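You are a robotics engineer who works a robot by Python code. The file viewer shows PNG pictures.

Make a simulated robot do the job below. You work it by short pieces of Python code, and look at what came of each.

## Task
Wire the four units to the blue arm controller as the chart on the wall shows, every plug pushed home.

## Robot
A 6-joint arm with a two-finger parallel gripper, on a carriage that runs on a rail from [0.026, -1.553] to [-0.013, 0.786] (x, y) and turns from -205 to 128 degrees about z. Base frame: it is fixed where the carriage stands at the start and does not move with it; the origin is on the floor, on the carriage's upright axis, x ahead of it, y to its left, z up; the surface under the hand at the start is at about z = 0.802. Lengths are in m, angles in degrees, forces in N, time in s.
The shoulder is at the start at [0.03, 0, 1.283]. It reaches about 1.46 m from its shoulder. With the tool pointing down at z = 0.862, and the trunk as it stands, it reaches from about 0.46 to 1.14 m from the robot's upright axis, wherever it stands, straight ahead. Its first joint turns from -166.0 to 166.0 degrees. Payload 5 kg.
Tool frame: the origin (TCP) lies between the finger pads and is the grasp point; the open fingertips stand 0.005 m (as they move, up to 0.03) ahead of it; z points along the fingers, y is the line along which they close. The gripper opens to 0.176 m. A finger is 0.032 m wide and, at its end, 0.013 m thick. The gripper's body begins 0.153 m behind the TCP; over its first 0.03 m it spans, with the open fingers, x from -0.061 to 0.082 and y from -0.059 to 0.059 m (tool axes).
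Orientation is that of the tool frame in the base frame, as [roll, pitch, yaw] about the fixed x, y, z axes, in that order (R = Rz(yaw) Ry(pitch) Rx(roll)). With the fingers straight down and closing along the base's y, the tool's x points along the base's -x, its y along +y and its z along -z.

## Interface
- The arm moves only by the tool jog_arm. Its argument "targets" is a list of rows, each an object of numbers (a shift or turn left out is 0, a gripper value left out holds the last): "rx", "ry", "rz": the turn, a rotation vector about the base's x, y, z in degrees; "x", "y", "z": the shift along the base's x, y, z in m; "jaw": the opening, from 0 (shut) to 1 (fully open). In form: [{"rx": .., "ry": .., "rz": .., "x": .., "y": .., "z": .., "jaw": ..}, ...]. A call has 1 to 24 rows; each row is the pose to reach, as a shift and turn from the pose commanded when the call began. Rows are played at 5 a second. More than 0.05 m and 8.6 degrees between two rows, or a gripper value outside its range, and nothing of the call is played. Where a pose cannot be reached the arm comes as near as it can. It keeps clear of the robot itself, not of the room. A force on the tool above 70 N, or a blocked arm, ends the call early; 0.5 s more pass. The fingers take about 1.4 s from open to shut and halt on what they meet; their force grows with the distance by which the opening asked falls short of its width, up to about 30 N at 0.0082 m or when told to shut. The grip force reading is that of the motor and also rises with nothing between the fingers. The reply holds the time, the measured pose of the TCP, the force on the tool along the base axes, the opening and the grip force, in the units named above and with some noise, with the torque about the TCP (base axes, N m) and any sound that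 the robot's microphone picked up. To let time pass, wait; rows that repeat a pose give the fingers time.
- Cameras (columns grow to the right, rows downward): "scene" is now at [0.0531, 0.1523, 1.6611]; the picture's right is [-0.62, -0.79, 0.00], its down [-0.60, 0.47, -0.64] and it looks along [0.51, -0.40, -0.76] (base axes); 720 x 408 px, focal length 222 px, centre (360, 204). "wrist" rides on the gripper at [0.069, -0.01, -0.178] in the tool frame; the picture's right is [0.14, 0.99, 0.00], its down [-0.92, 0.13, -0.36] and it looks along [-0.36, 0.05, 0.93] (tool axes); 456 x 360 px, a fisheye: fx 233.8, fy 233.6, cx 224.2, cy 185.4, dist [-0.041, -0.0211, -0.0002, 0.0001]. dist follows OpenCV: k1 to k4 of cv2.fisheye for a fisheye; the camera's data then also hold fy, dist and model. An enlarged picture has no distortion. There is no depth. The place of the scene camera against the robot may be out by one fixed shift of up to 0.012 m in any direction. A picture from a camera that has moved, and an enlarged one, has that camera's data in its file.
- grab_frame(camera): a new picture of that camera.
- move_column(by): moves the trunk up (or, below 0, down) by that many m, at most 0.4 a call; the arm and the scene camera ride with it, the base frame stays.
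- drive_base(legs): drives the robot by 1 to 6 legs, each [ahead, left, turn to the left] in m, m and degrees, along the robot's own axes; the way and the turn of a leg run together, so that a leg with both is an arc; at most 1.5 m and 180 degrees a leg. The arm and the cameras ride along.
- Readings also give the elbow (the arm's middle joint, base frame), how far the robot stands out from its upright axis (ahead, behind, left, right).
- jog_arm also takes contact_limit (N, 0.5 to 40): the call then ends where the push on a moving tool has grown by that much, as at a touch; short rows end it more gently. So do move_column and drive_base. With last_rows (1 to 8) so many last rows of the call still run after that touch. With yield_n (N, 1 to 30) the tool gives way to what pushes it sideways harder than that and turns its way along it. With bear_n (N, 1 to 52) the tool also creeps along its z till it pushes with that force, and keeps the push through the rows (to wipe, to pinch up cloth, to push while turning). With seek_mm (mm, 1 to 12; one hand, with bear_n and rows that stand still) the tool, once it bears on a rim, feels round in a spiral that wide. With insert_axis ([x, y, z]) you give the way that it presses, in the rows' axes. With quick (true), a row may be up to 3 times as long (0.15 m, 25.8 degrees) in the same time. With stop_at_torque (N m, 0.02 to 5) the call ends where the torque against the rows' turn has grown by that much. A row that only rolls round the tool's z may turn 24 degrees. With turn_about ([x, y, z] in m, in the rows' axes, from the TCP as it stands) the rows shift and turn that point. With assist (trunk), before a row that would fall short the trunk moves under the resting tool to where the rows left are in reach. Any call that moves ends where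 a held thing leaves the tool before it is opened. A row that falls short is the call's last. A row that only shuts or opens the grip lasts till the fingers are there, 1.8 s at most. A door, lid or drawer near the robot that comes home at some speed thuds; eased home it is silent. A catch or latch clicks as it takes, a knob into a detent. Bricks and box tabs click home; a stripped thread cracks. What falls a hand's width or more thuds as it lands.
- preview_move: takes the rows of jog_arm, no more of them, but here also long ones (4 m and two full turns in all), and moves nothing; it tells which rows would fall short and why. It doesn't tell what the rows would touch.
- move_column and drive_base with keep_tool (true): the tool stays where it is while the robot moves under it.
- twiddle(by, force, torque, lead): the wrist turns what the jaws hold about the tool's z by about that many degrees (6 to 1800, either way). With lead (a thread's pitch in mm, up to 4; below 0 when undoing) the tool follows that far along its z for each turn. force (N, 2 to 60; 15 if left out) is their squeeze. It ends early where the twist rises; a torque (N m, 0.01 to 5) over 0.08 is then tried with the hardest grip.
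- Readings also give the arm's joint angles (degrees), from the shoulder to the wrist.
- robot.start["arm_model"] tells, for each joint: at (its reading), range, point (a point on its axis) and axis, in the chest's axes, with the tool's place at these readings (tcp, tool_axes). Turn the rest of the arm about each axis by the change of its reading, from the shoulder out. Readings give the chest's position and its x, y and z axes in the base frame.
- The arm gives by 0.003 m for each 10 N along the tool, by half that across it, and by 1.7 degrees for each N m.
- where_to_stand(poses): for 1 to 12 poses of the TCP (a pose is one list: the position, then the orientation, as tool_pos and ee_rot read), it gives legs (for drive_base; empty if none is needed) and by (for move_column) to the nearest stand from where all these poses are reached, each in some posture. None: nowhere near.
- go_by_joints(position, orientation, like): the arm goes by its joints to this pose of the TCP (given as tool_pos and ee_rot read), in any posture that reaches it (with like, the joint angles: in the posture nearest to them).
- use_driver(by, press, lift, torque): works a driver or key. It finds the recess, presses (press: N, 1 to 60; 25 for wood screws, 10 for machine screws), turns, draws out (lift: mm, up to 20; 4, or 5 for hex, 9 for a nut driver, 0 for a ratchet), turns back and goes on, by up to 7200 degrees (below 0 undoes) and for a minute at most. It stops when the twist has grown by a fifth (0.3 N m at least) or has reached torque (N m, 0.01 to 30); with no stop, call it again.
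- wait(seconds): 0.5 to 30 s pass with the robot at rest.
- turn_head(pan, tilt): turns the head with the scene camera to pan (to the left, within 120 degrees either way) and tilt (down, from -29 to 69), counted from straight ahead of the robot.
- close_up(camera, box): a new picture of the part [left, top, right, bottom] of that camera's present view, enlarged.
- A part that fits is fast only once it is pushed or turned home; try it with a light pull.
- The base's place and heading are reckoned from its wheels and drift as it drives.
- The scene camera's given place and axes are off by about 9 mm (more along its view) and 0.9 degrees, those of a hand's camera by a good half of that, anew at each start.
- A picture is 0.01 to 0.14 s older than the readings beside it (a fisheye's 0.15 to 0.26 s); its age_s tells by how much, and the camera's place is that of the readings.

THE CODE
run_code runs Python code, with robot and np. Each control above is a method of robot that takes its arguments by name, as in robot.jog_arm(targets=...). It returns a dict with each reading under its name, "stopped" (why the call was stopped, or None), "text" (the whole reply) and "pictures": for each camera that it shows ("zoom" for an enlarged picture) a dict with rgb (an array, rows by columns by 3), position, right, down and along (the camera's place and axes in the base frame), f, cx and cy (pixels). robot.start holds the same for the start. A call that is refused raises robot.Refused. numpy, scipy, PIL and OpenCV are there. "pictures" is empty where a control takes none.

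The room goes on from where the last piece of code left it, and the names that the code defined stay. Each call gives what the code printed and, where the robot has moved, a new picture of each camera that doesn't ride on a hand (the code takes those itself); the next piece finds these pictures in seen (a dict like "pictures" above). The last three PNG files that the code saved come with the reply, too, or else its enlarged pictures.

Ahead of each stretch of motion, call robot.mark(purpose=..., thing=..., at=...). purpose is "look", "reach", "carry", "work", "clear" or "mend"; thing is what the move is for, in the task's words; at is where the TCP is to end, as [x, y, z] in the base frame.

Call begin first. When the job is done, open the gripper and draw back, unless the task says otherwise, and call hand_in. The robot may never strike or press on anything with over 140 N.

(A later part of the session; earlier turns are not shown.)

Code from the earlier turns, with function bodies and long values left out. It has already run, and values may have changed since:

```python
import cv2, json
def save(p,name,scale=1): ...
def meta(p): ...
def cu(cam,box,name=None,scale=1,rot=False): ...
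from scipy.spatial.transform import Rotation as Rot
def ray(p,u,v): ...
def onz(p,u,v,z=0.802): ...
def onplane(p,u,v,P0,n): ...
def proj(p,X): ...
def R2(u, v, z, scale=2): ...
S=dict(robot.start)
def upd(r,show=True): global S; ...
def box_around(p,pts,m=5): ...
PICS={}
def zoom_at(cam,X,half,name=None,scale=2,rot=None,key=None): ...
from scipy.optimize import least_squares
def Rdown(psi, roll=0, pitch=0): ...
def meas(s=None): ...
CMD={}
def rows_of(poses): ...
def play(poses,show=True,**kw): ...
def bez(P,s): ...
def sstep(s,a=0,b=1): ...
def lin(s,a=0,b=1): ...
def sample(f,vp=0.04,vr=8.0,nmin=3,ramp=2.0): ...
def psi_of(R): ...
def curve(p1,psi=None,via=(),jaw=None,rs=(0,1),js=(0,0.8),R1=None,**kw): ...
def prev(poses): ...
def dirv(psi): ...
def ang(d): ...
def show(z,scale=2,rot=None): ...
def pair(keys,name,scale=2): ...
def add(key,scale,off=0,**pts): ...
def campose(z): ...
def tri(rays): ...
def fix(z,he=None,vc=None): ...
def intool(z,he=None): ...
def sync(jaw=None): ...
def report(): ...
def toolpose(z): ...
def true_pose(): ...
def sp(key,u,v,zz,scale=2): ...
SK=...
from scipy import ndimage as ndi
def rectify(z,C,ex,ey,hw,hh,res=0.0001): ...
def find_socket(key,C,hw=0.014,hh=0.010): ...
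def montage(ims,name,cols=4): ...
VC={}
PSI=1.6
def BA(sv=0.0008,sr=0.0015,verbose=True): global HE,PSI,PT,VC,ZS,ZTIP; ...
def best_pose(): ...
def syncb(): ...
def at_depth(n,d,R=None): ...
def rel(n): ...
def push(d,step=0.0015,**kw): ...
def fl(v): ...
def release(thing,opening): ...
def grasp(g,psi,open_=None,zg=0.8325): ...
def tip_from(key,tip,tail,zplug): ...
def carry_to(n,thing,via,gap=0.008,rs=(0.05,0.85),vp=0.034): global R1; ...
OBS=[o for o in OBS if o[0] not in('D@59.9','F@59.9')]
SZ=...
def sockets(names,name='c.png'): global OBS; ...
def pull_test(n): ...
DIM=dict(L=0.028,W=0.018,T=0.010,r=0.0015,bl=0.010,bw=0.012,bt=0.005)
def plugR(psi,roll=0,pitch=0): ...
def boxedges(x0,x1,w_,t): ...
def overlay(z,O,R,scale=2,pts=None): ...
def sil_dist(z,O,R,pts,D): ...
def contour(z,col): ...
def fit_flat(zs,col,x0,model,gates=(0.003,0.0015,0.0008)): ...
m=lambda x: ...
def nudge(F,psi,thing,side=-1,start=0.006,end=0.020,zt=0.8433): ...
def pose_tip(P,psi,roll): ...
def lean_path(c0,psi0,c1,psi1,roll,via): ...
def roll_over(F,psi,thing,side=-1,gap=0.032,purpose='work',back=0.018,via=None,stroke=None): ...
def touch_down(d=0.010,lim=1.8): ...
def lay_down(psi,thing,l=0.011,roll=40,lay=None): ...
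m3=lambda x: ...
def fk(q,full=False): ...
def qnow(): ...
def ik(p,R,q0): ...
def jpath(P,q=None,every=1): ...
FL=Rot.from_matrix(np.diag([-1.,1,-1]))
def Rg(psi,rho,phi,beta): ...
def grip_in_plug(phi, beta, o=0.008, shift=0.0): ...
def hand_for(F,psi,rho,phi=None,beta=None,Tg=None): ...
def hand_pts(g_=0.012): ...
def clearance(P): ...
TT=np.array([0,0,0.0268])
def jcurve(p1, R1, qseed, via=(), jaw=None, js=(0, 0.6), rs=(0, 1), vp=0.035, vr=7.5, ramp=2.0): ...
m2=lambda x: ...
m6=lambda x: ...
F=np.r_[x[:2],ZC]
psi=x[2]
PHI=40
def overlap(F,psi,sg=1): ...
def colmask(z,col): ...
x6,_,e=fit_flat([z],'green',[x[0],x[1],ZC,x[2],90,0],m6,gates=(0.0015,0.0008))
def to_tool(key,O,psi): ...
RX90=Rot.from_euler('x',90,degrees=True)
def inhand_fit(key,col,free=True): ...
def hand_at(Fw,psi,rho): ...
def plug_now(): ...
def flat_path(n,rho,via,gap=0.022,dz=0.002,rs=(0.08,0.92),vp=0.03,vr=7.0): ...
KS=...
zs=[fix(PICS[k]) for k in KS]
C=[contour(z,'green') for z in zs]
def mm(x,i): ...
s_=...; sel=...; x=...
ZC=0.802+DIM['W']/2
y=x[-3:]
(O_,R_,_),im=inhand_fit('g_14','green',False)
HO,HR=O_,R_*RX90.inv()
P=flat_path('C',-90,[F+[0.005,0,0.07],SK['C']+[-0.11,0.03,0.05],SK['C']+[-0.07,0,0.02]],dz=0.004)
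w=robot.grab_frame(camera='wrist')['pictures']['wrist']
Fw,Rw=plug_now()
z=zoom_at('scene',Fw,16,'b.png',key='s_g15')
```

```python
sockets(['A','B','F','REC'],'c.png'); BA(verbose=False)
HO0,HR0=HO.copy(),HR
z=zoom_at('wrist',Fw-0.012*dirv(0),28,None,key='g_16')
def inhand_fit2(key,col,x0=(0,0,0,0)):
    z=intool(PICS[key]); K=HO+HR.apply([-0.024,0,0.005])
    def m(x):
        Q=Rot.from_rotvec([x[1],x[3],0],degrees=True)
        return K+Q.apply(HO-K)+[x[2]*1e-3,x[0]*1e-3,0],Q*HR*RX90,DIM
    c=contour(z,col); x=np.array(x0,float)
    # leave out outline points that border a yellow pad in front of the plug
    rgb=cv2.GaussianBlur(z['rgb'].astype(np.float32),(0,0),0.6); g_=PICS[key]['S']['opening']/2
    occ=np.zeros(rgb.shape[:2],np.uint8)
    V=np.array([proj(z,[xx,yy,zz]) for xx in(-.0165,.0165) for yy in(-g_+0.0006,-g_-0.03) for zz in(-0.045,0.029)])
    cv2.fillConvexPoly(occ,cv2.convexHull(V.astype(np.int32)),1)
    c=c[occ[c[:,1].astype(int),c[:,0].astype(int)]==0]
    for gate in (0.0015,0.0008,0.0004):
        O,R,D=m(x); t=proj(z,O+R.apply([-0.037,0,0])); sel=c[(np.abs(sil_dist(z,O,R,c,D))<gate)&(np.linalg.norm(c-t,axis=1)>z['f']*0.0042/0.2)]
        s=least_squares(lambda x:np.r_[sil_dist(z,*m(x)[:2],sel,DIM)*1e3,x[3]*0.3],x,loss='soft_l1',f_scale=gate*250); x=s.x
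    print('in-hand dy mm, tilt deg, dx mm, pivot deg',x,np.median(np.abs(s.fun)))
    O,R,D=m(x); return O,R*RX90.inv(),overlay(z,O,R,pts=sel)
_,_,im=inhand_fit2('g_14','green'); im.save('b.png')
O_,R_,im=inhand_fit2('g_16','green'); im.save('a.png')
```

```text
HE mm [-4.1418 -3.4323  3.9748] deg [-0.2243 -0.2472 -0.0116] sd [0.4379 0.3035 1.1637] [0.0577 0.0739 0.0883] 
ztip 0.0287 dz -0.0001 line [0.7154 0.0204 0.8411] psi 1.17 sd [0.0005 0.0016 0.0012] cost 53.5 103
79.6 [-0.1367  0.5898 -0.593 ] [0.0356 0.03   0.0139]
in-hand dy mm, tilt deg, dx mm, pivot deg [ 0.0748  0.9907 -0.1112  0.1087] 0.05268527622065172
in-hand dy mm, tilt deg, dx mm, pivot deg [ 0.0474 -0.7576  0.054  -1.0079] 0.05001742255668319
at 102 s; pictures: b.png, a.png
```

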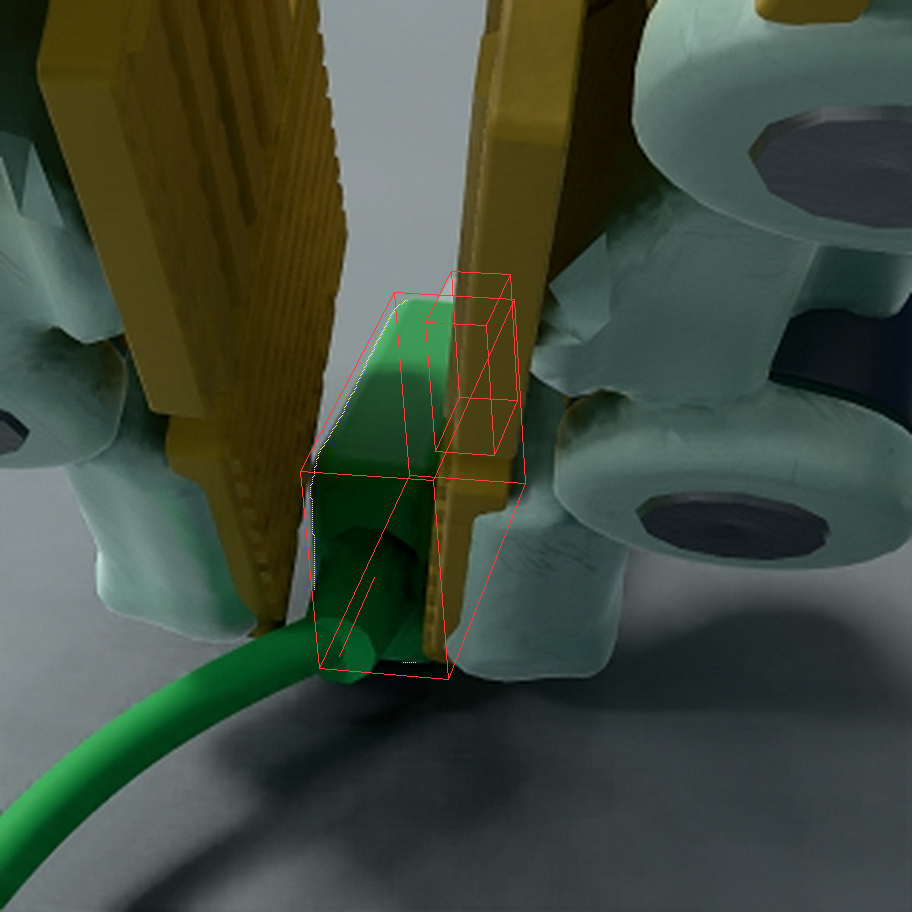

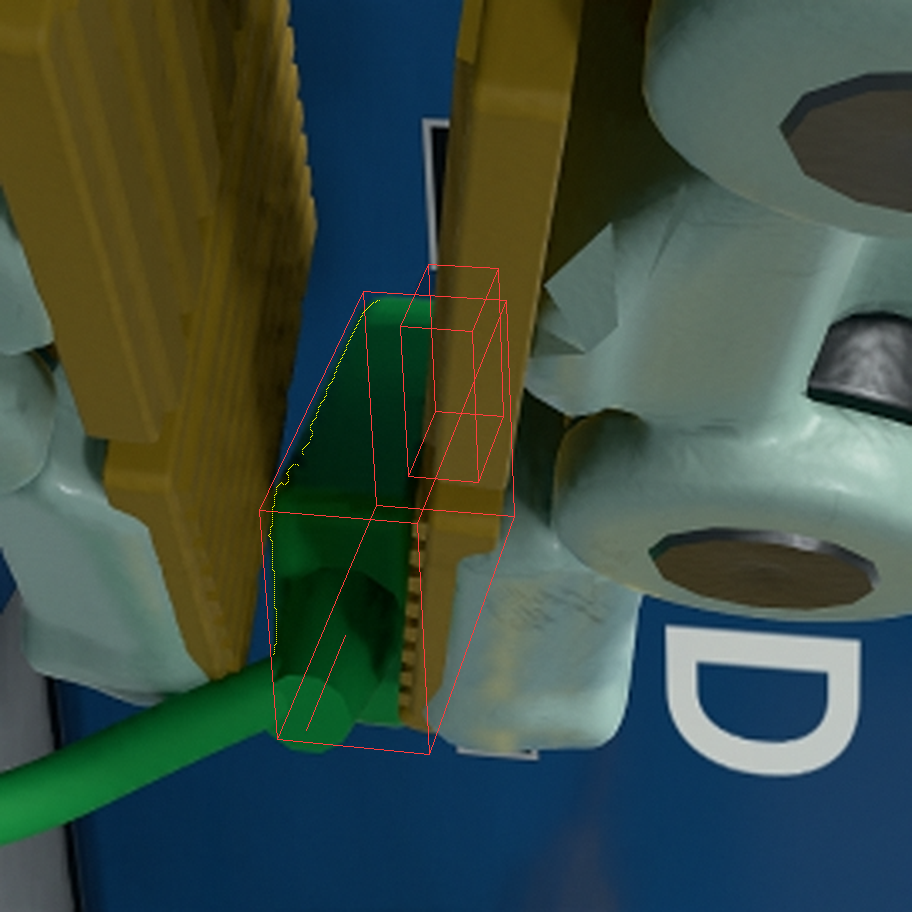

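```python
W=robot.grab_frame(camera='wrist')['pictures']['wrist']
for n in 'ABF': print(n,proj(W,SK[n]))
def sockets(names,name='c.png'):
    global OBS
    ims=[]; W=robot.grab_frame(camera='wrist')['pictures']['wrist']
    for n in names:
        u,v=proj(W,SK[n]); vis_ok=(8<u<448) and (8<v<352) and np.hypot(u-224,v-185)<232
        if not vis_ok: continue
        key=f"{n}@{S['t']}"; zoom_at('wrist',SK[n],24,key=key)
        uv,vis,sz=find_socket(key,SK[n],0.016,0.013); ok=uv is not None and np.abs(np.array(sz)-SZ[n]).max()<0.8
        cv2.putText(vis,f'{key} {ok}',(3,14),0,0.45,(0,255,0)); ims.append(vis)
        OBS=[o for o in OBS if o[0]!=key]
        if ok: OBS.append((key,n,uv[0],uv[1])); print(key,np.round(sz,1),(onplane(fix(PICS[key]),*uv,SK[n],dirv(PSI))-SK[n])*1e3)
        else: print(key,'rejected',sz)
    if ims: montage(ims,name)
sockets(['A','B','F','REC'],'c.png')
```

```text
A [220.2589 270.348 ]
B [218.296  229.5233]
F [213.5973 110.4869]
A@102.3 [6.5 6.3] [-0.0016  0.0785  0.281 ]
B@102.3 [13.   5.5] [-0.006   0.2925  0.1461]
F@102.3 [4.4 4.2] [-0.029   1.4159 -0.2528]
REC@102.3 [13.2  5.7] [-0.0683  3.3396 -0.6334]
at 102 s; pictures: c.png
```

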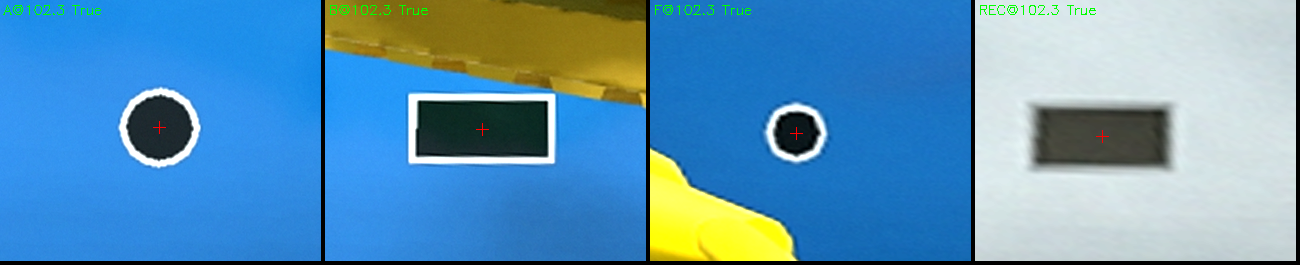

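```python
BA(verbose=False)
HO,HR=O_,R_
Q=Rot.from_rotvec([-0.4,0.7,0],degrees=True); K=HO+HR.apply([-0.024,0,0.005]); HO,HR=K+Q.apply(HO-K),Q*HR
def relf(n,rho):
    Fw,Rw=plug_now(); d=Fw+Rw.apply([0.009,0,0])-SK[n]; o=np.array([d@dirv(PSI),d@dirv(PSI+90),d[2]])*1e3
    print('blade tip rel. socket (in, left, up) mm',o.round(2),'rot',(Rw*Rot.from_euler('ZX',[PSI,rho],degrees=True).inv()).as_rotvec(degrees=True).round(2)); return o
relf('C',-90); syncb()
def fpose(n,d,rho,off=(0,0)): return hand_at(SK[n]+(d-0.009)*dirv(PSI)+off[0]*dirv(PSI+90)+[0,0,off[1]],PSI,rho)
p1,R1=fpose('C',-0.004,-90)
P=curve(p1,R1=R1,via=[fpose('C',-0.013,-90)[0]],vp=0.008); clearance(P)
robot.mark(purpose='carry',thing='green lead plug to port C',at=fl(p1))
r=play(P,contact_limit=5); report()
sockets(['A','B','F','REC'],'c.png'); BA(verbose=False)
z=zoom_at('wrist',plug_now()[0]-0.008*dirv(0),28,None,key='g_17')
O_,R_,im=inhand_fit2('g_17','green'); im.save('a.png'); relf('C',-90)
z=zoom_at('scene',SK['C']-[0.015,0,0],10,'b.png',key='s_g17')
```

```text
HE mm [-4.1275 -3.391   3.6536] deg [-0.198  -0.2455 -0.0634] sd [0.3359 0.286  0.5928] [0.0515 0.0558 0.0701] 
ztip 0.0286 dz 0.0001 line [0.7156 0.0214 0.8414] psi 1.23 sd [0.0004 0.0013 0.0006] cost 57.2 111
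102.3 [-0.739  -0.0087  0.4157] [-0.0807 -0.0063 -0.0256]
blade tip rel. socket (in, left, up) mm [-21.99   0.13   3.96] rot [0.9  0.54 0.21]
{'body': [9.0, 101.0, 220.0], 'cam': [60.0, 195.0, 312.0], 'wrist': [21.0, 181.0, 302.0], 'finger': [11.0, 19.0, 135.0]} (table, boxes, wall mm)
{'stopped': None, 't': 103.8, 'tool_pos': [0.6633, -0.7908, 0.8445], 'ee_rot': [-99.7, 0.4, -139.0], 'contact_force': [0.1, 0.5, 0.1], 'ft_torque': [-0.03, -0.01, 0.03], 'opening': 0.0104, 'finger_force': 16.6}
['joint angles: [-16.4, 78.6, 0.0, 97.3, 105.5, -81.4, -93.6]', "joints allow a turn about the tool's z of: [260.0, -70.0]"] err [ 0.0004  0.0011 -0.0008] [0.4446 0.0461 0.0297]
true [ 0.6632 -0.7911  0.8441] psi 41.11 err mm [ 0.3679  0.857  -1.1721] deg [0.5034 0.0052 0.1394]
A@103.8 [6.6 6.3] [ 0.0135 -0.6311  0.01  ]
B@103.8 [13.2  6.2] [ 0.0067 -0.3115 -0.3746]
F@103.8 [4.5 4.3] [ 0.0595 -2.7799 -0.3344]
REC@103.8 [13.6  5.8] [ 0.1883 -8.7969 -0.5526]
HE mm [-3.5336 -3.499   3.666 ] deg [-0.1991 -0.3767 -0.0451] sd [0.3123 0.2759 0.4792] [0.0487 0.0499 0.0629] 
ztip 0.0287 dz 0.0001 line [0.7154 0.0203 0.8415] psi 1.16 sd [0.0004 0.0011 0.0005] cost 103.3 119
103.8 [0.5075 0.1009 0.0039] [ 0.0047 -0.0003  0.2355]
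in-hand dy mm, tilt deg, dx mm, pivot deg [-0.0944  0.901   0.0652 -1.5247] 0.0791953087176775
blade tip rel. socket (in, left, up) mm [-2.76  1.38 -1.45] rot [0.51 0.01 0.44]
at 104 s; pictures: scene, c.png, a.png, b.png
```

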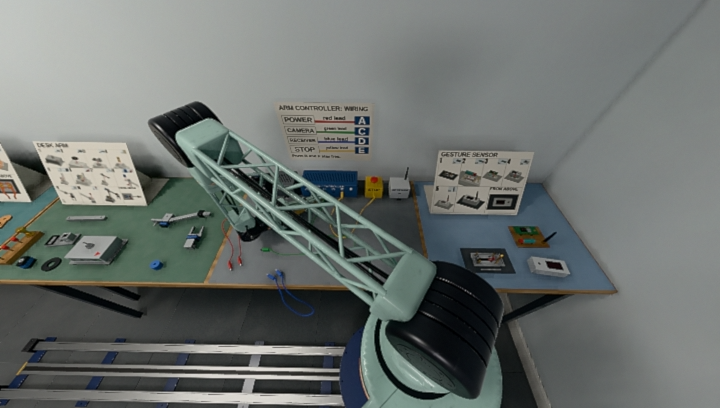

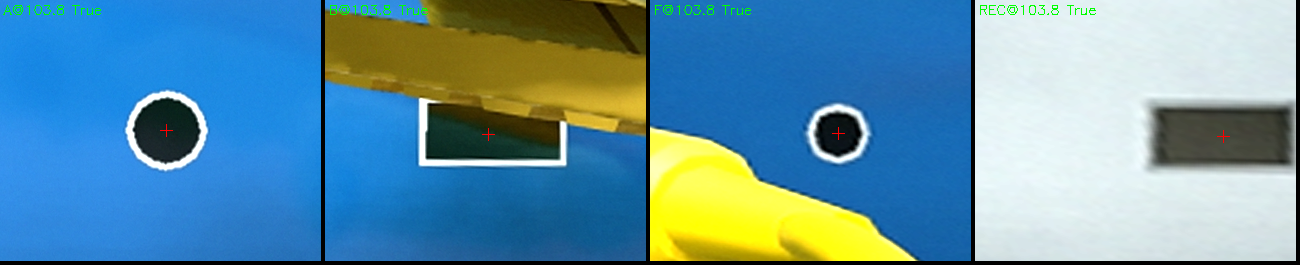

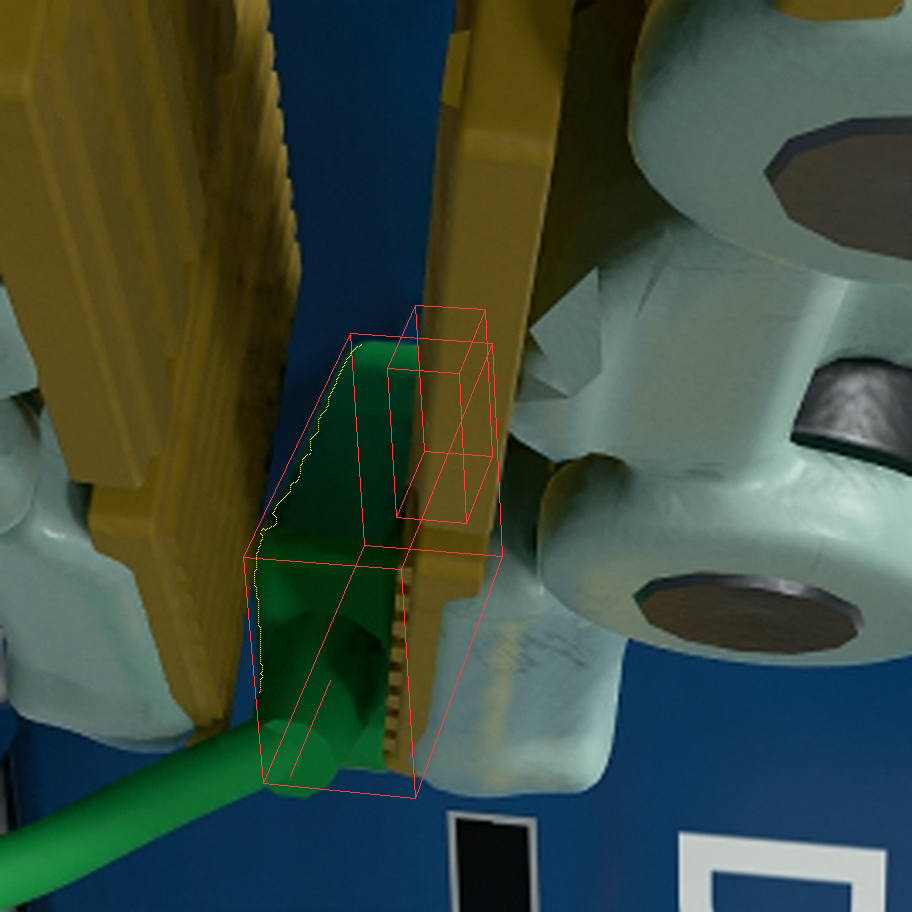

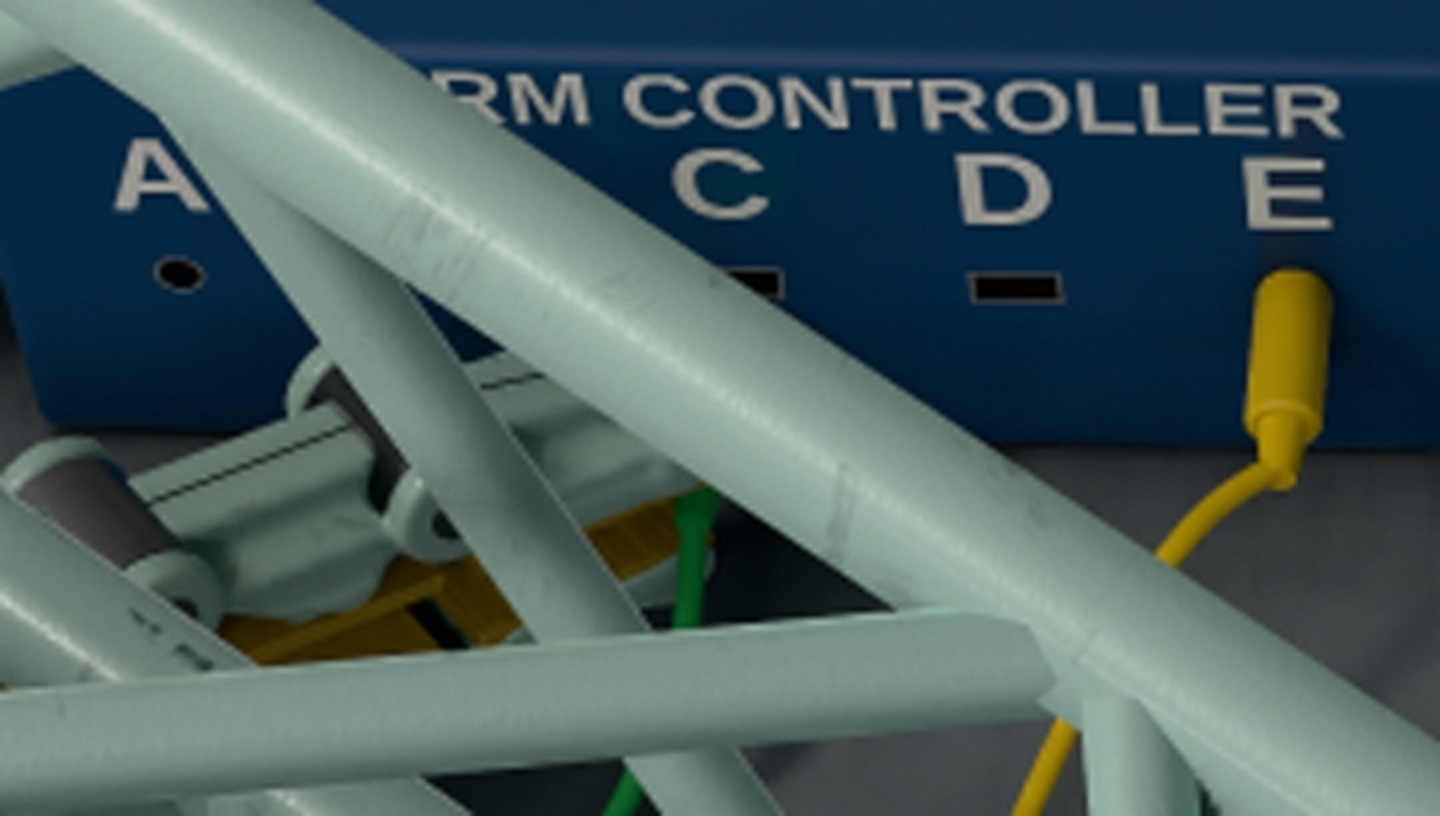

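```python
OBS=[o for o in OBS if o[0]!='B@103.8']; sockets(['D'],'c.png'); BA(verbose=False); relf('C',-90); syncb()
off=(0.0005,0.0)
robot.mark(purpose='work',thing='green lead plug into port C',at=fl(fpose('C',0.009,-90)[0]))
P=[(*fpose('C',d,-90,off),None) for d in (-0.002,-0.001,0,0.001,0.002,0.0035,0.005,0.0065)]
r=play(P,contact_limit=6); relf('C',-90)
sockets(['A','D','F','REC'],'c.png'); BA(verbose=False)
z=zoom_at('wrist',plug_now()[0]-0.008*dirv(0),28,None,key='g_18')
O_,R_,im=inhand_fit2('g_18','green'); im.save('a.png'); relf('C',-90)
z=zoom_at('scene',SK['C']-[0.015,0,0],10,'b.png',key='s_g18')
```

```text
D@103.8 [13.2  5.5] [ 0.0033 -0.1614  0.0797]
HE mm [-3.8082 -3.2887  3.804 ] deg [-0.1752 -0.3175 -0.0229] sd [0.3139 0.278  0.4797] [0.0489 0.0506 0.063 ] 
ztip 0.0287 dz -0.0 line [0.7154 0.0202 0.8414] psi 1.16 sd [0.0004 0.0011 0.0005] cost 69.4 119
103.8 [ 0.8906  0.2023 -0.2151] [-0.0184  0.0014  0.2065]
blade tip rel. socket (in, left, up) mm [-2.38  1.51 -1.57] rot [0.49 0.01 0.41]
{'stopped': "stopped in row 8: the force on the tool changed by as much as was asked; the commanded pose now lies on the row's line, as far along as the tool got", 't': 105.9, 'tool_pos': [0.6681, -0.7918, 0.8466], 'ee_rot': [-99.0, 0.0, -139.5], 'contact_force': [2.9, 1.1, 1.3], 'ft_torque': [-0.05, -0.09, 0.16], 'opening': 0.0104, 'finger_force': 16.4}
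['joint angles: [-16.0, 78.9, 0.0, 96.2, 105.9, -82.3, -94.9]', "joints allow a turn about the tool's z of: [260.0, -70.0]", "stopped in row 8: the force on the tool changed by as much as was asked; the commanded pose now lies on the row's line, as far along as the tool got"] err [-0.0051 -0.0005  0.0014] [-0.3467 -0.1093 -0.4062]
blade tip rel. socket (in, left, up) mm [ 2.39 -0.08  1.32] rot [-0.34 -0.06 -0.35]
A@105.9 [6.6 6.4] [ 0.0297 -1.4687  0.1586]
D@105.9 [13.2  5.5] [ 0.0326 -1.608   0.1485]
F@105.9 [4.3 4.2] [ 0.0372 -1.8351  0.1513]
REC@105.9 [13.3  5.8] [ 0.0654 -3.2294  0.209 ]
HE mm [-3.7379 -3.2794  3.6097] deg [-0.1706 -0.3266  0.0036] sd [0.3045 0.2728 0.4273] [0.0471 0.048  0.059 ] 
ztip 0.0286 dz 0.0001 line [0.7153 0.0197 0.8415] psi 1.13 sd [0.0004 0.0011 0.0004] cost 72.8 127
105.9 [ 0.1605  1.1042 -0.0645] [0.0088 0.0006 0.0581]
in-hand dy mm, tilt deg, dx mm, pivot deg [-0.0181  0.2639  1.2183 -2.5324] 0.11217199757187363
blade tip rel. socket (in, left, up) mm [2.67 1.24 1.06] rot [-0.33 -0.06 -0.27]
at 106 s; pictures: scene, c.png, a.png, b.png
```

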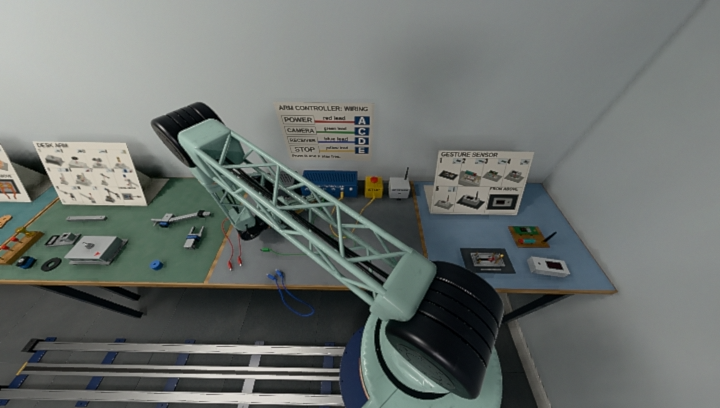

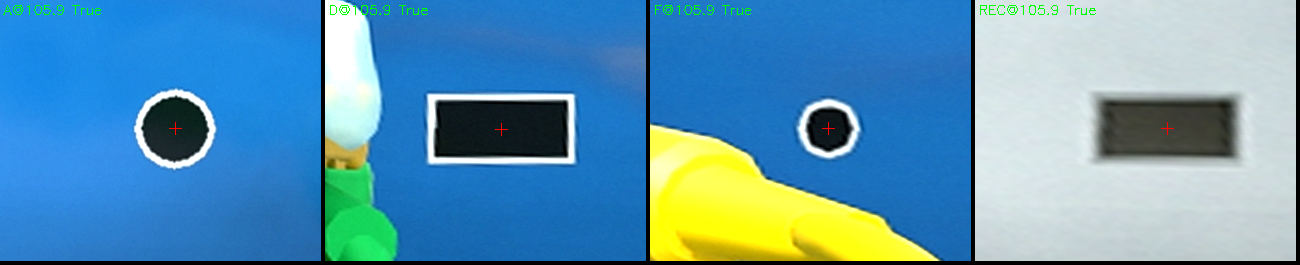

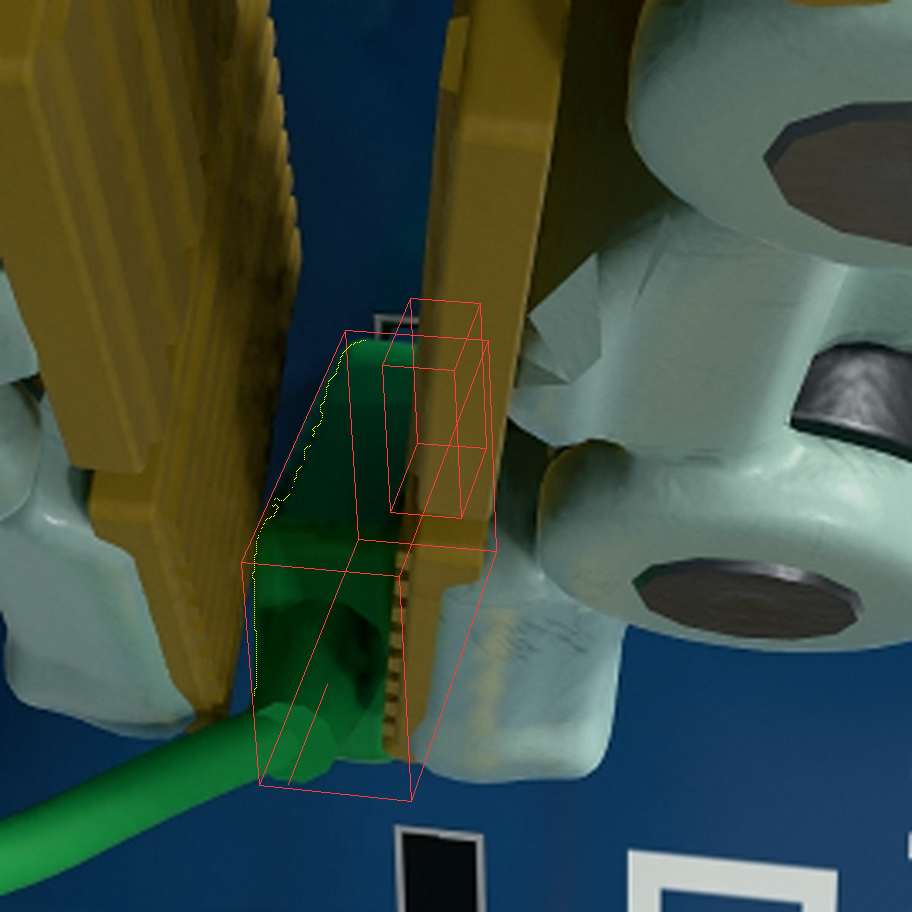

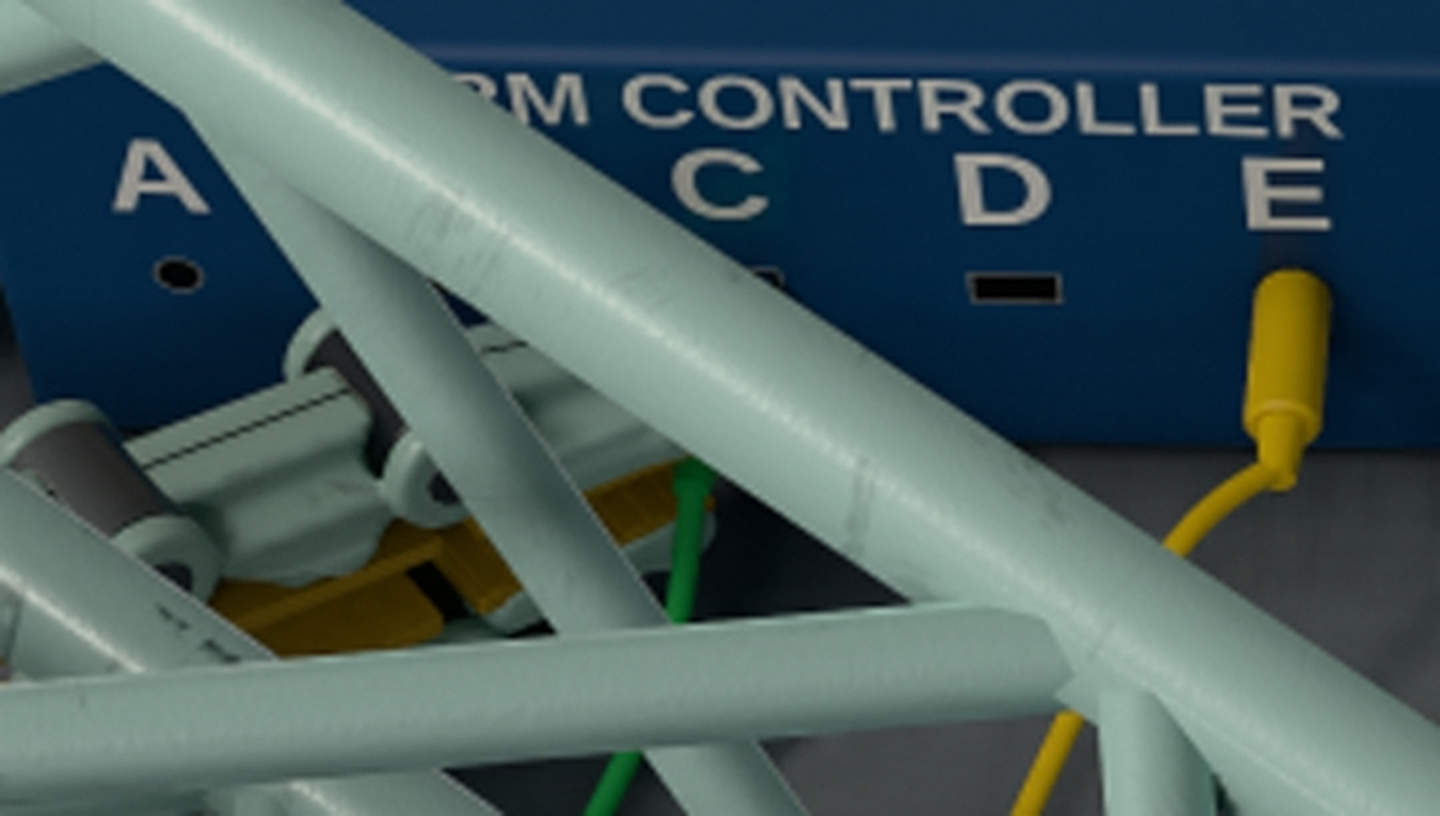

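```python
r=play([(CMD['p'],CMD['R'],0.0)])
if S['opening']>0.009:
    r=push(0.012,step=0.002,contact_limit=25); relf('C',-90)
sockets(['A','D','F','REC'],'c.png'); BA(verbose=False); relf('C',-90)
z=zoom_at('wrist',plug_now()[0]-0.008*dirv(0),28,None,key='g_19')
overlay(fix(z),SK['C'],plugR(PSI,0)).save('a.png')
z=zoom_at('scene',SK['C']-[0.015,0,0],10,'b.png',key='s_g19')
```

```text
{'stopped': None, 't': 106.4, 'tool_pos': [0.668, -0.7919, 0.8462], 'ee_rot': [-98.7, 0.0, -139.5], 'contact_force': [-0.8, 0.5, 2.7], 'ft_torque': [-0.05, -0.13, 0.07], 'opening': 0.0104, 'finger_force': 29.6}
['mean force: [1.2, 0.84, 2.15]', 'joint angles: [-16.0, 79.1, 0.0, 96.1, 105.8, -82.6, -94.7]', "joints allow a turn about the tool's z of: [260.0, -70.0]"] err [-0.0013 -0.0002 -0.0001] [-0.2361 -0.2423 -0.0535]
{'stopped': None, 't': 107.9, 'tool_pos': [0.6748, -0.7912, 0.8455], 'ee_rot': [-99.0, -0.3, -140.1], 'contact_force': [-14.8, 0.4, -0.7], 'ft_torque': [0.0, 0.03, -0.39], 'opening': 0.0104, 'finger_force': 29.6}
['joint angles: [-15.5, 79.0, 0.0, 95.2, 106.1, -82.5, -95.9]', "joints allow a turn about the tool's z of: [260.0, -70.0]", 'heard: snap'] err [-0.0065  0.0002 -0.0008] [-0.202   0.1818 -0.6535]
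blade tip rel. socket (in, left, up) mm [ 7.91 -0.28  0.73] rot [-0.46  0.11 -0.9 ]
A@107.9 [6.5 6.4] [ 0.0176 -0.8921 -0.168 ]
D@107.9 [13.3  5.6] [ 0.032  -1.6235 -0.3316]
F@107.9 [4.3 4.2] [ 0.0523 -2.6492 -0.4621]
REC@107.9 [13.5  5.8] [ 0.1554 -7.8733 -0.8366]
HE mm [-3.5897 -3.2178  3.6597] deg [-0.1561 -0.3596  0.0282] sd [0.299  0.2688 0.3967] [0.0459 0.0463 0.0564] 
ztip 0.0287 dz 0.0001 line [0.7152 0.0191 0.8416] psi 1.09 sd [0.0004 0.001  0.0004] cost 82.9 135
107.9 [0.6301 0.5485 0.0592] [-0.0181 -0.0013  0.2137]
blade tip rel. socket (in, left, up) mm [8.75 0.56 0.8 ] rot [-0.47  0.11 -0.65]
at 108 s; pictures: scene, c.png, a.png, b.png
```

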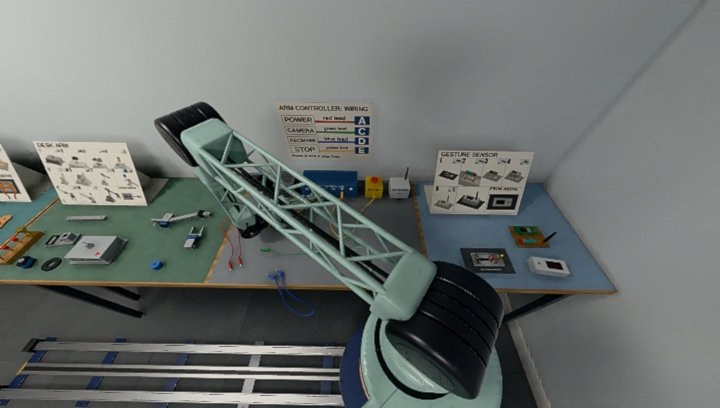

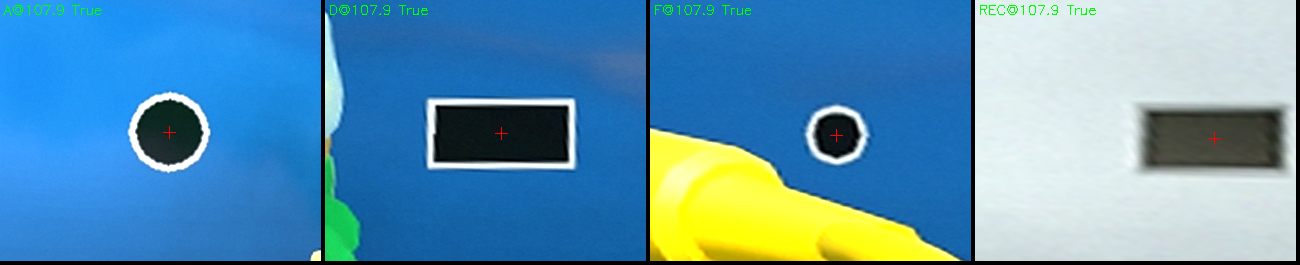

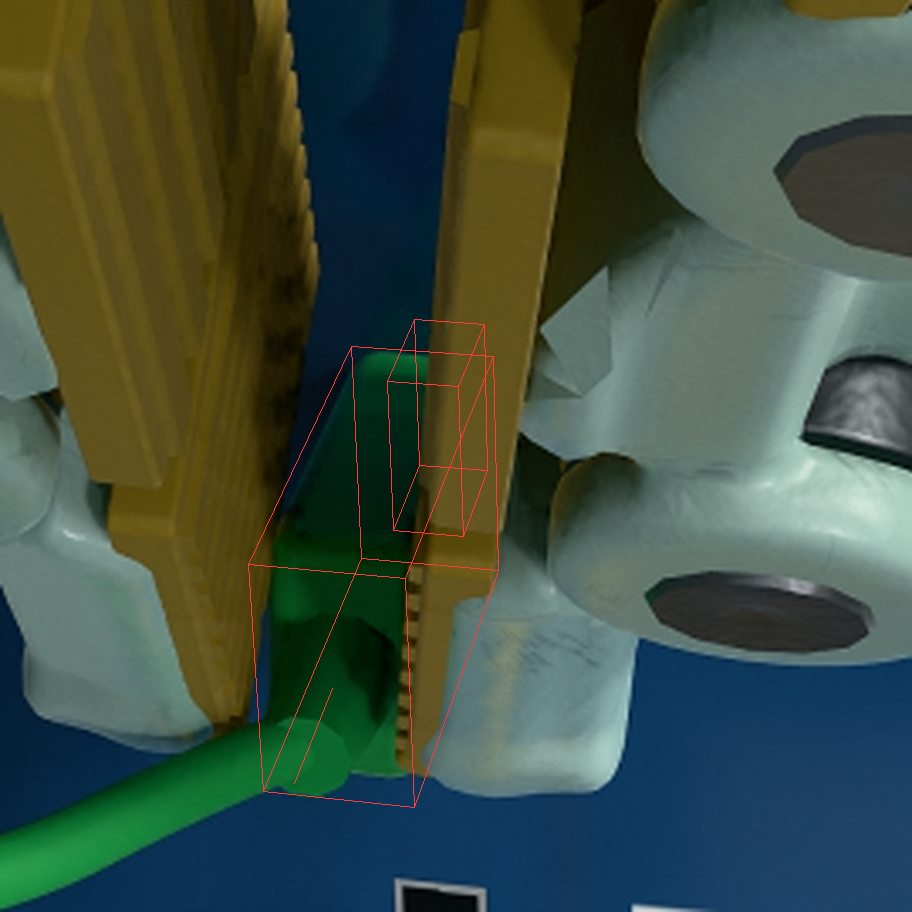

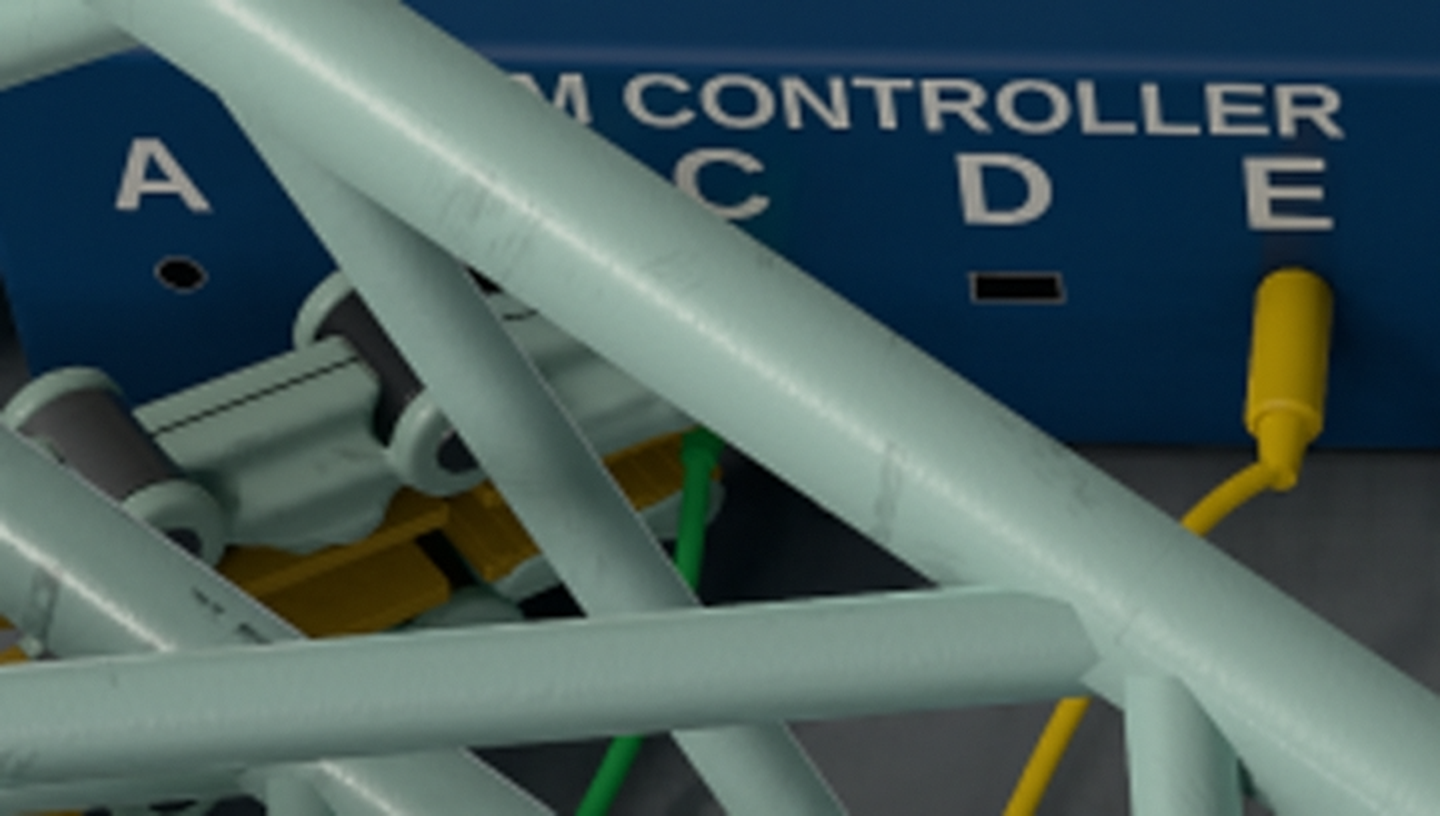

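```python
def pull_test(n=None):
    Fx=-np.array(S['contact_force'])@dirv(PSI)
    return push(-(max(Fx,0)+4.0)*0.00042,step=0.0027)
r=pull_test(); relf('C',-90)
z=zoom_at('wrist',SK['C']-0.008*dirv(0),28,'a.png',key='g_20')
z=zoom_at('scene',[0.45,-0.72,0.81],40,'b.png',key='s_g20')
```

```text
{'stopped': None, 't': 108.8, 'tool_pos': [0.6743, -0.7927, 0.8471], 'ee_rot': [-98.9, -0.1, -138.8], 'contact_force': [5.2, 1.4, 1.1], 'ft_torque': [-0.05, -0.09, 0.22], 'opening': 0.0104, 'finger_force': 29.9}
['joint angles: [-15.7, 78.9, 0.0, 96.4, 104.9, -82.3, -94.7]', "joints allow a turn about the tool's z of: [260.0, -70.0]"] err [ 0.0009 -0.0011  0.0008] [-0.1488 -0.0372  0.6465]
blade tip rel. socket (in, left, up) mm [ 8.08 -0.31  1.65] rot [-0.44 -0.13  0.37]
at 109 s; pictures: scene, a.png, b.png
```

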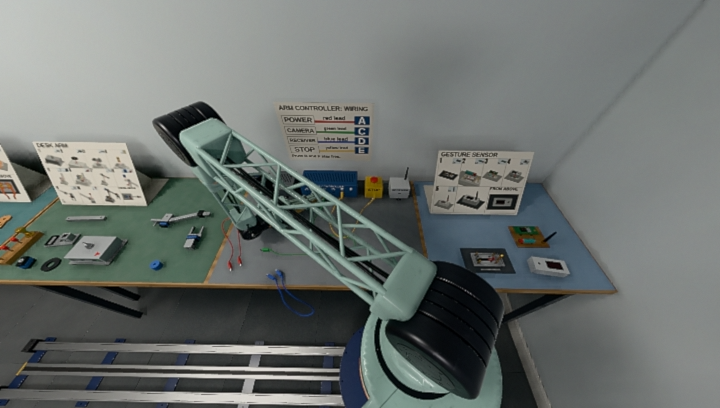

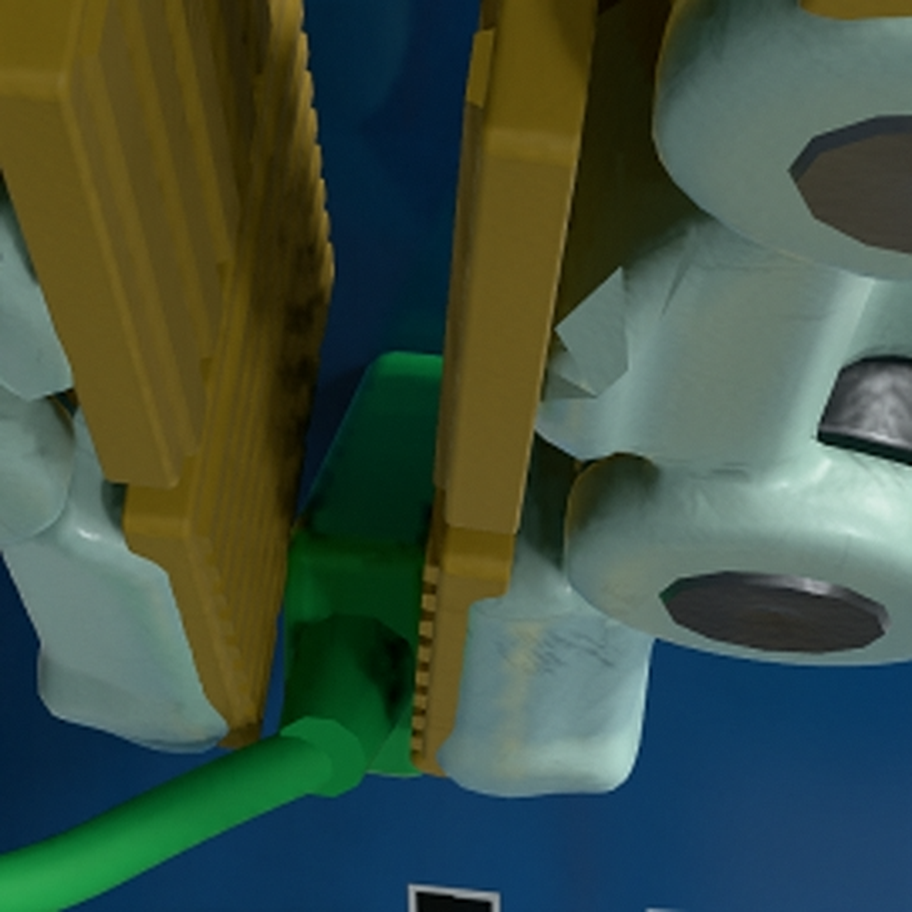

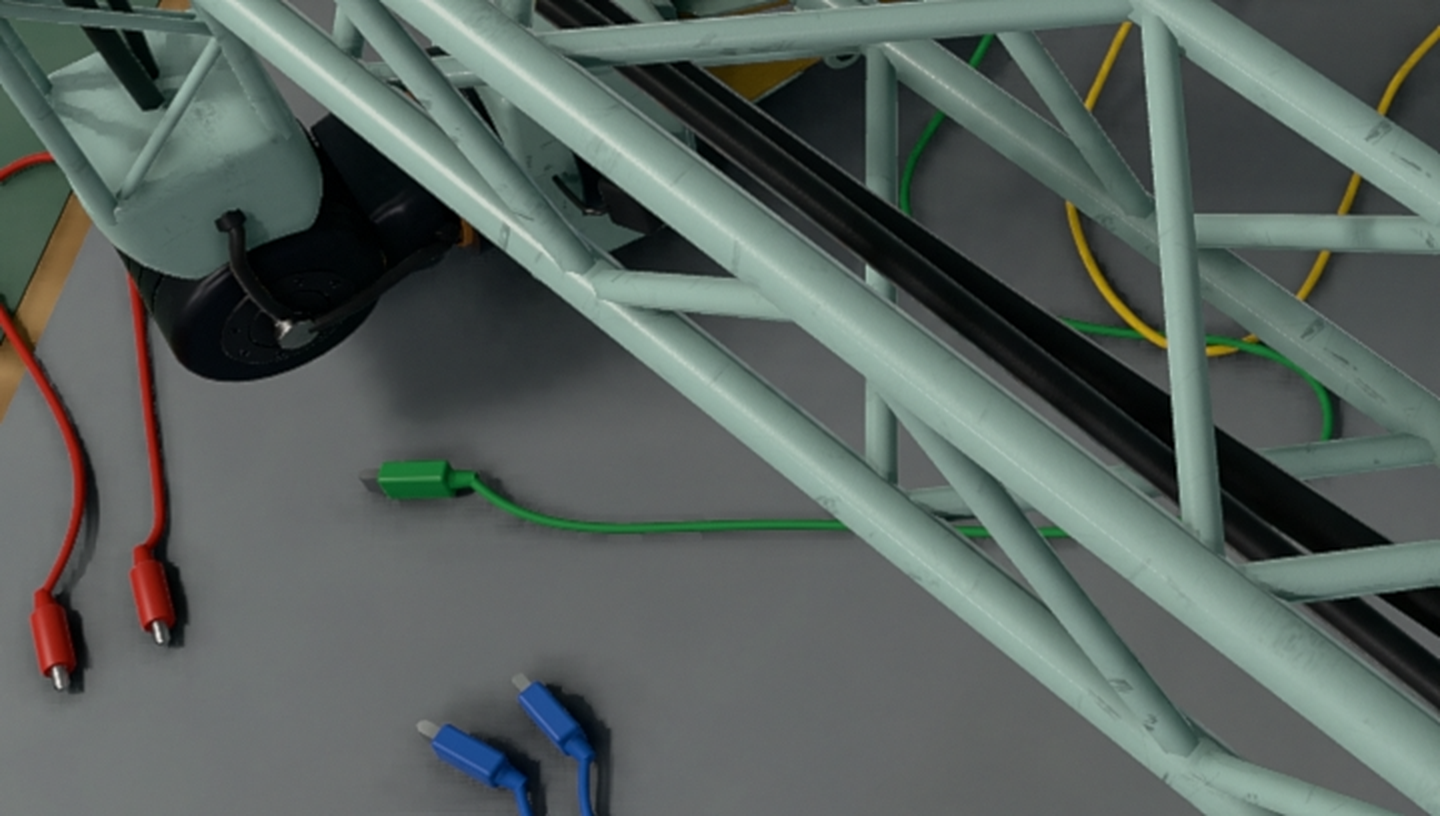

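```python
def grip_in_plug(phi,beta,o=0.0075,shift=0.0015):
    f=np.radians(phi); b=np.radians(abs(beta)); sg=np.sign(beta)
    zz=np.array([np.sin(f),0,-np.cos(f)]); e=np.array([np.cos(f),0,np.sin(f)])
    K=np.array([-0.028,-0.005*sg,0.0085]); E0=K+o*zz+(0.0155-o*np.tan(f)-0.0055+shift)*e
    g_=0.010*np.cos(b)+o*np.sin(b)
    return E0-Rg(0,0,phi,beta).apply([0,-sg*g_/2,0.0268]),g_,E0+0.016*e,E0-0.016*e
print('overlap of the grip that worked',(0.0268-(HO+HR.apply([-0.028,-0.005,0.0085]))[2])*1e3)
F=np.array([0.398,-0.5904,ZC]); psi=93.5; BETA=-11.0
p1,R1=hand_for(F,psi,0); q1=ik(p1,R1,np.array([-5,60,138,-28,-60,-30.])); print(q1.round())
P2=[(*hand_for(bez([F,F+[0.02,0.02,.06],SK['CAM']+[-.12,0,.05],SK['CAM']],s),psi*(1-s)+PSI*s,90*s),None) for s in np.linspace(0,1,14)[1:]]
Q2=jpath(P2,q1,2); clearance(P2[-1:])
for k,V in hand_pts().items(): W=P2[-1][0]+P2[-1][1].apply(V); print(k,W.min(0),W.max(0))
print(robot.where_to_stand(poses=[fl(p)+fl(R.as_euler('xyz',degrees=True)) for p,R,_ in [(p1,R1,0),(p1+[0,0,0.03],R1,0)]+P2[::2]])['text'])
```

```text
overlap of the grip that worked 5.747105305354751
[ -6.  64. 143. -22. -66. -28.]
[[ -6  61 142 -23 -61 -16]
 [ -4  58 139 -28 -54   7]
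 [ -1  57 135 -34 -53  30]
 [  1  59 132 -35 -59  48]
 [  2  64 128 -31 -69  62]
 [  1  70 124 -23 -82  75]
 [ -2  78 117  -9 -94  88]]
{'body': [14.0, 86.0, 205.0], 'cam': [46.0, 182.0, 301.0], 'wrist': [31.0, 166.0, 282.0], 'finger': [12.0, 4.0, 126.0]} (table, boxes, wall mm)
body [ 0.4763 -0.7355  0.8165] [ 0.6253 -0.5904  0.9508]
cam [ 0.4619 -0.647   0.8482] [ 0.5286 -0.5778  0.897 ]
wrist [ 0.3829 -0.8483  0.8328] [ 0.5479 -0.6892  0.9874]
finger [ 0.592  -0.6059  0.8143] [ 0.7039 -0.4786  0.9006]
legs: []
by: 0.0
at 109 s; pictures: scene
```

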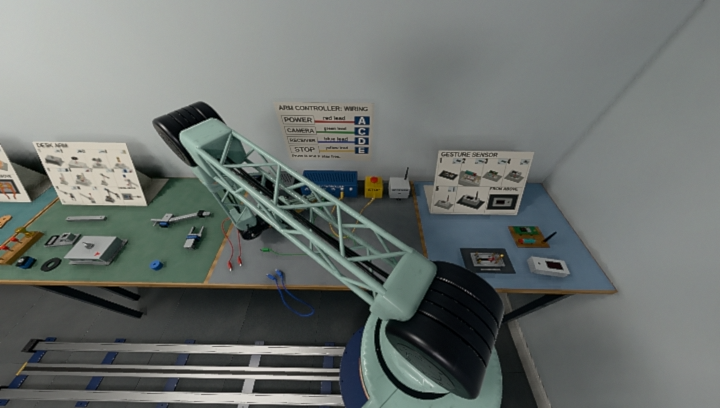

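```python
def release_flat(thing,opening=0.017):
    p=CMD['p'].copy(); R=CMD['R']; a=R.apply([0,0,1.]); a2=a*[1,1,0.4]; q=p+0.001*dirv(PSI)
    robot.mark(purpose='clear',thing=thing,at=fl(q-0.024*a2))
    return play([(p,R,opening/0.176),(q-0.004*a2,R,None),(q-0.012*a2,R,None),(q-0.024*a2,R,None)])
r=release_flat('green lead plug in port C'); sync()
z=zoom_at('wrist',SK['C']-0.012*dirv(0),30,'b.png',key='g_21')
Tg=grip_in_plug(PHI,BETA,0.0068)[0]
p1,R1=hand_for(F,psi,0,Tg=Tg); ph=p1-R1.apply([0,0,0.012]); a=CMD['p']+CMD['R'].apply(TT); b=ph+R1.apply(TT)
P=jcurve(ph,R1,q1,via=[a+[-0.03,0.04,0.07],b+[0.05,0.05,0.08],b+[0,0.012,0.04]],jaw=0.025/0.176,js=(0.2,0.6),rs=(0.03,0.97),vr=8.0)
Q=jpath(P,every=2); clearance(P); prev(P)
```

```text
{'stopped': None, 't': 110.7, 'tool_pos': [0.6589, -0.7734, 0.8482], 'ee_rot': [-98.8, -0.2, -139.0], 'contact_force': [0.0, 0.0, -1.0], 'ft_torque': [0.01, 0.02, -0.01], 'opening': 0.0169, 'finger_force': 0.1}
['joint angles: [-17.5, 79.0, 0.0, 95.4, 107.0, -82.8, -95.6]', "joints allow a turn about the tool's z of: [260.0, -70.0]"] err [-0.0001  0.0001  0.0004] [-0.2899 -0.0265  0.4468]
q0 [-18.  79.  95. 107. -83. -96.] q1 [ -5.  63. 144. -22. -66. -28.]
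[[-18  78  96 107 -83 -96]
 [-23  76 104 101 -82 -92]
 [-28  74 115  89 -80 -86]
 [-31  71 126  75 -79 -79]
 [-31  67 135  59 -77 -71]
 [-28  63 142  41 -74 -61]
 [-23  60 145  23 -72 -52]
 [-16  59 147   4 -69 -42]
 [ -8  61 146 -15 -67 -32]
 [ -5  63 144 -22 -66 -28]]
{'body': [16.0, 110.0, 229.0], 'cam': [68.0, 203.0, 321.0], 'wrist': [28.0, 191.0, 312.0], 'finger': [11.0, 27.0, 143.0]} (table, boxes, wall mm)
19 every row is in reach
at 111 s; pictures: scene, b.png
```

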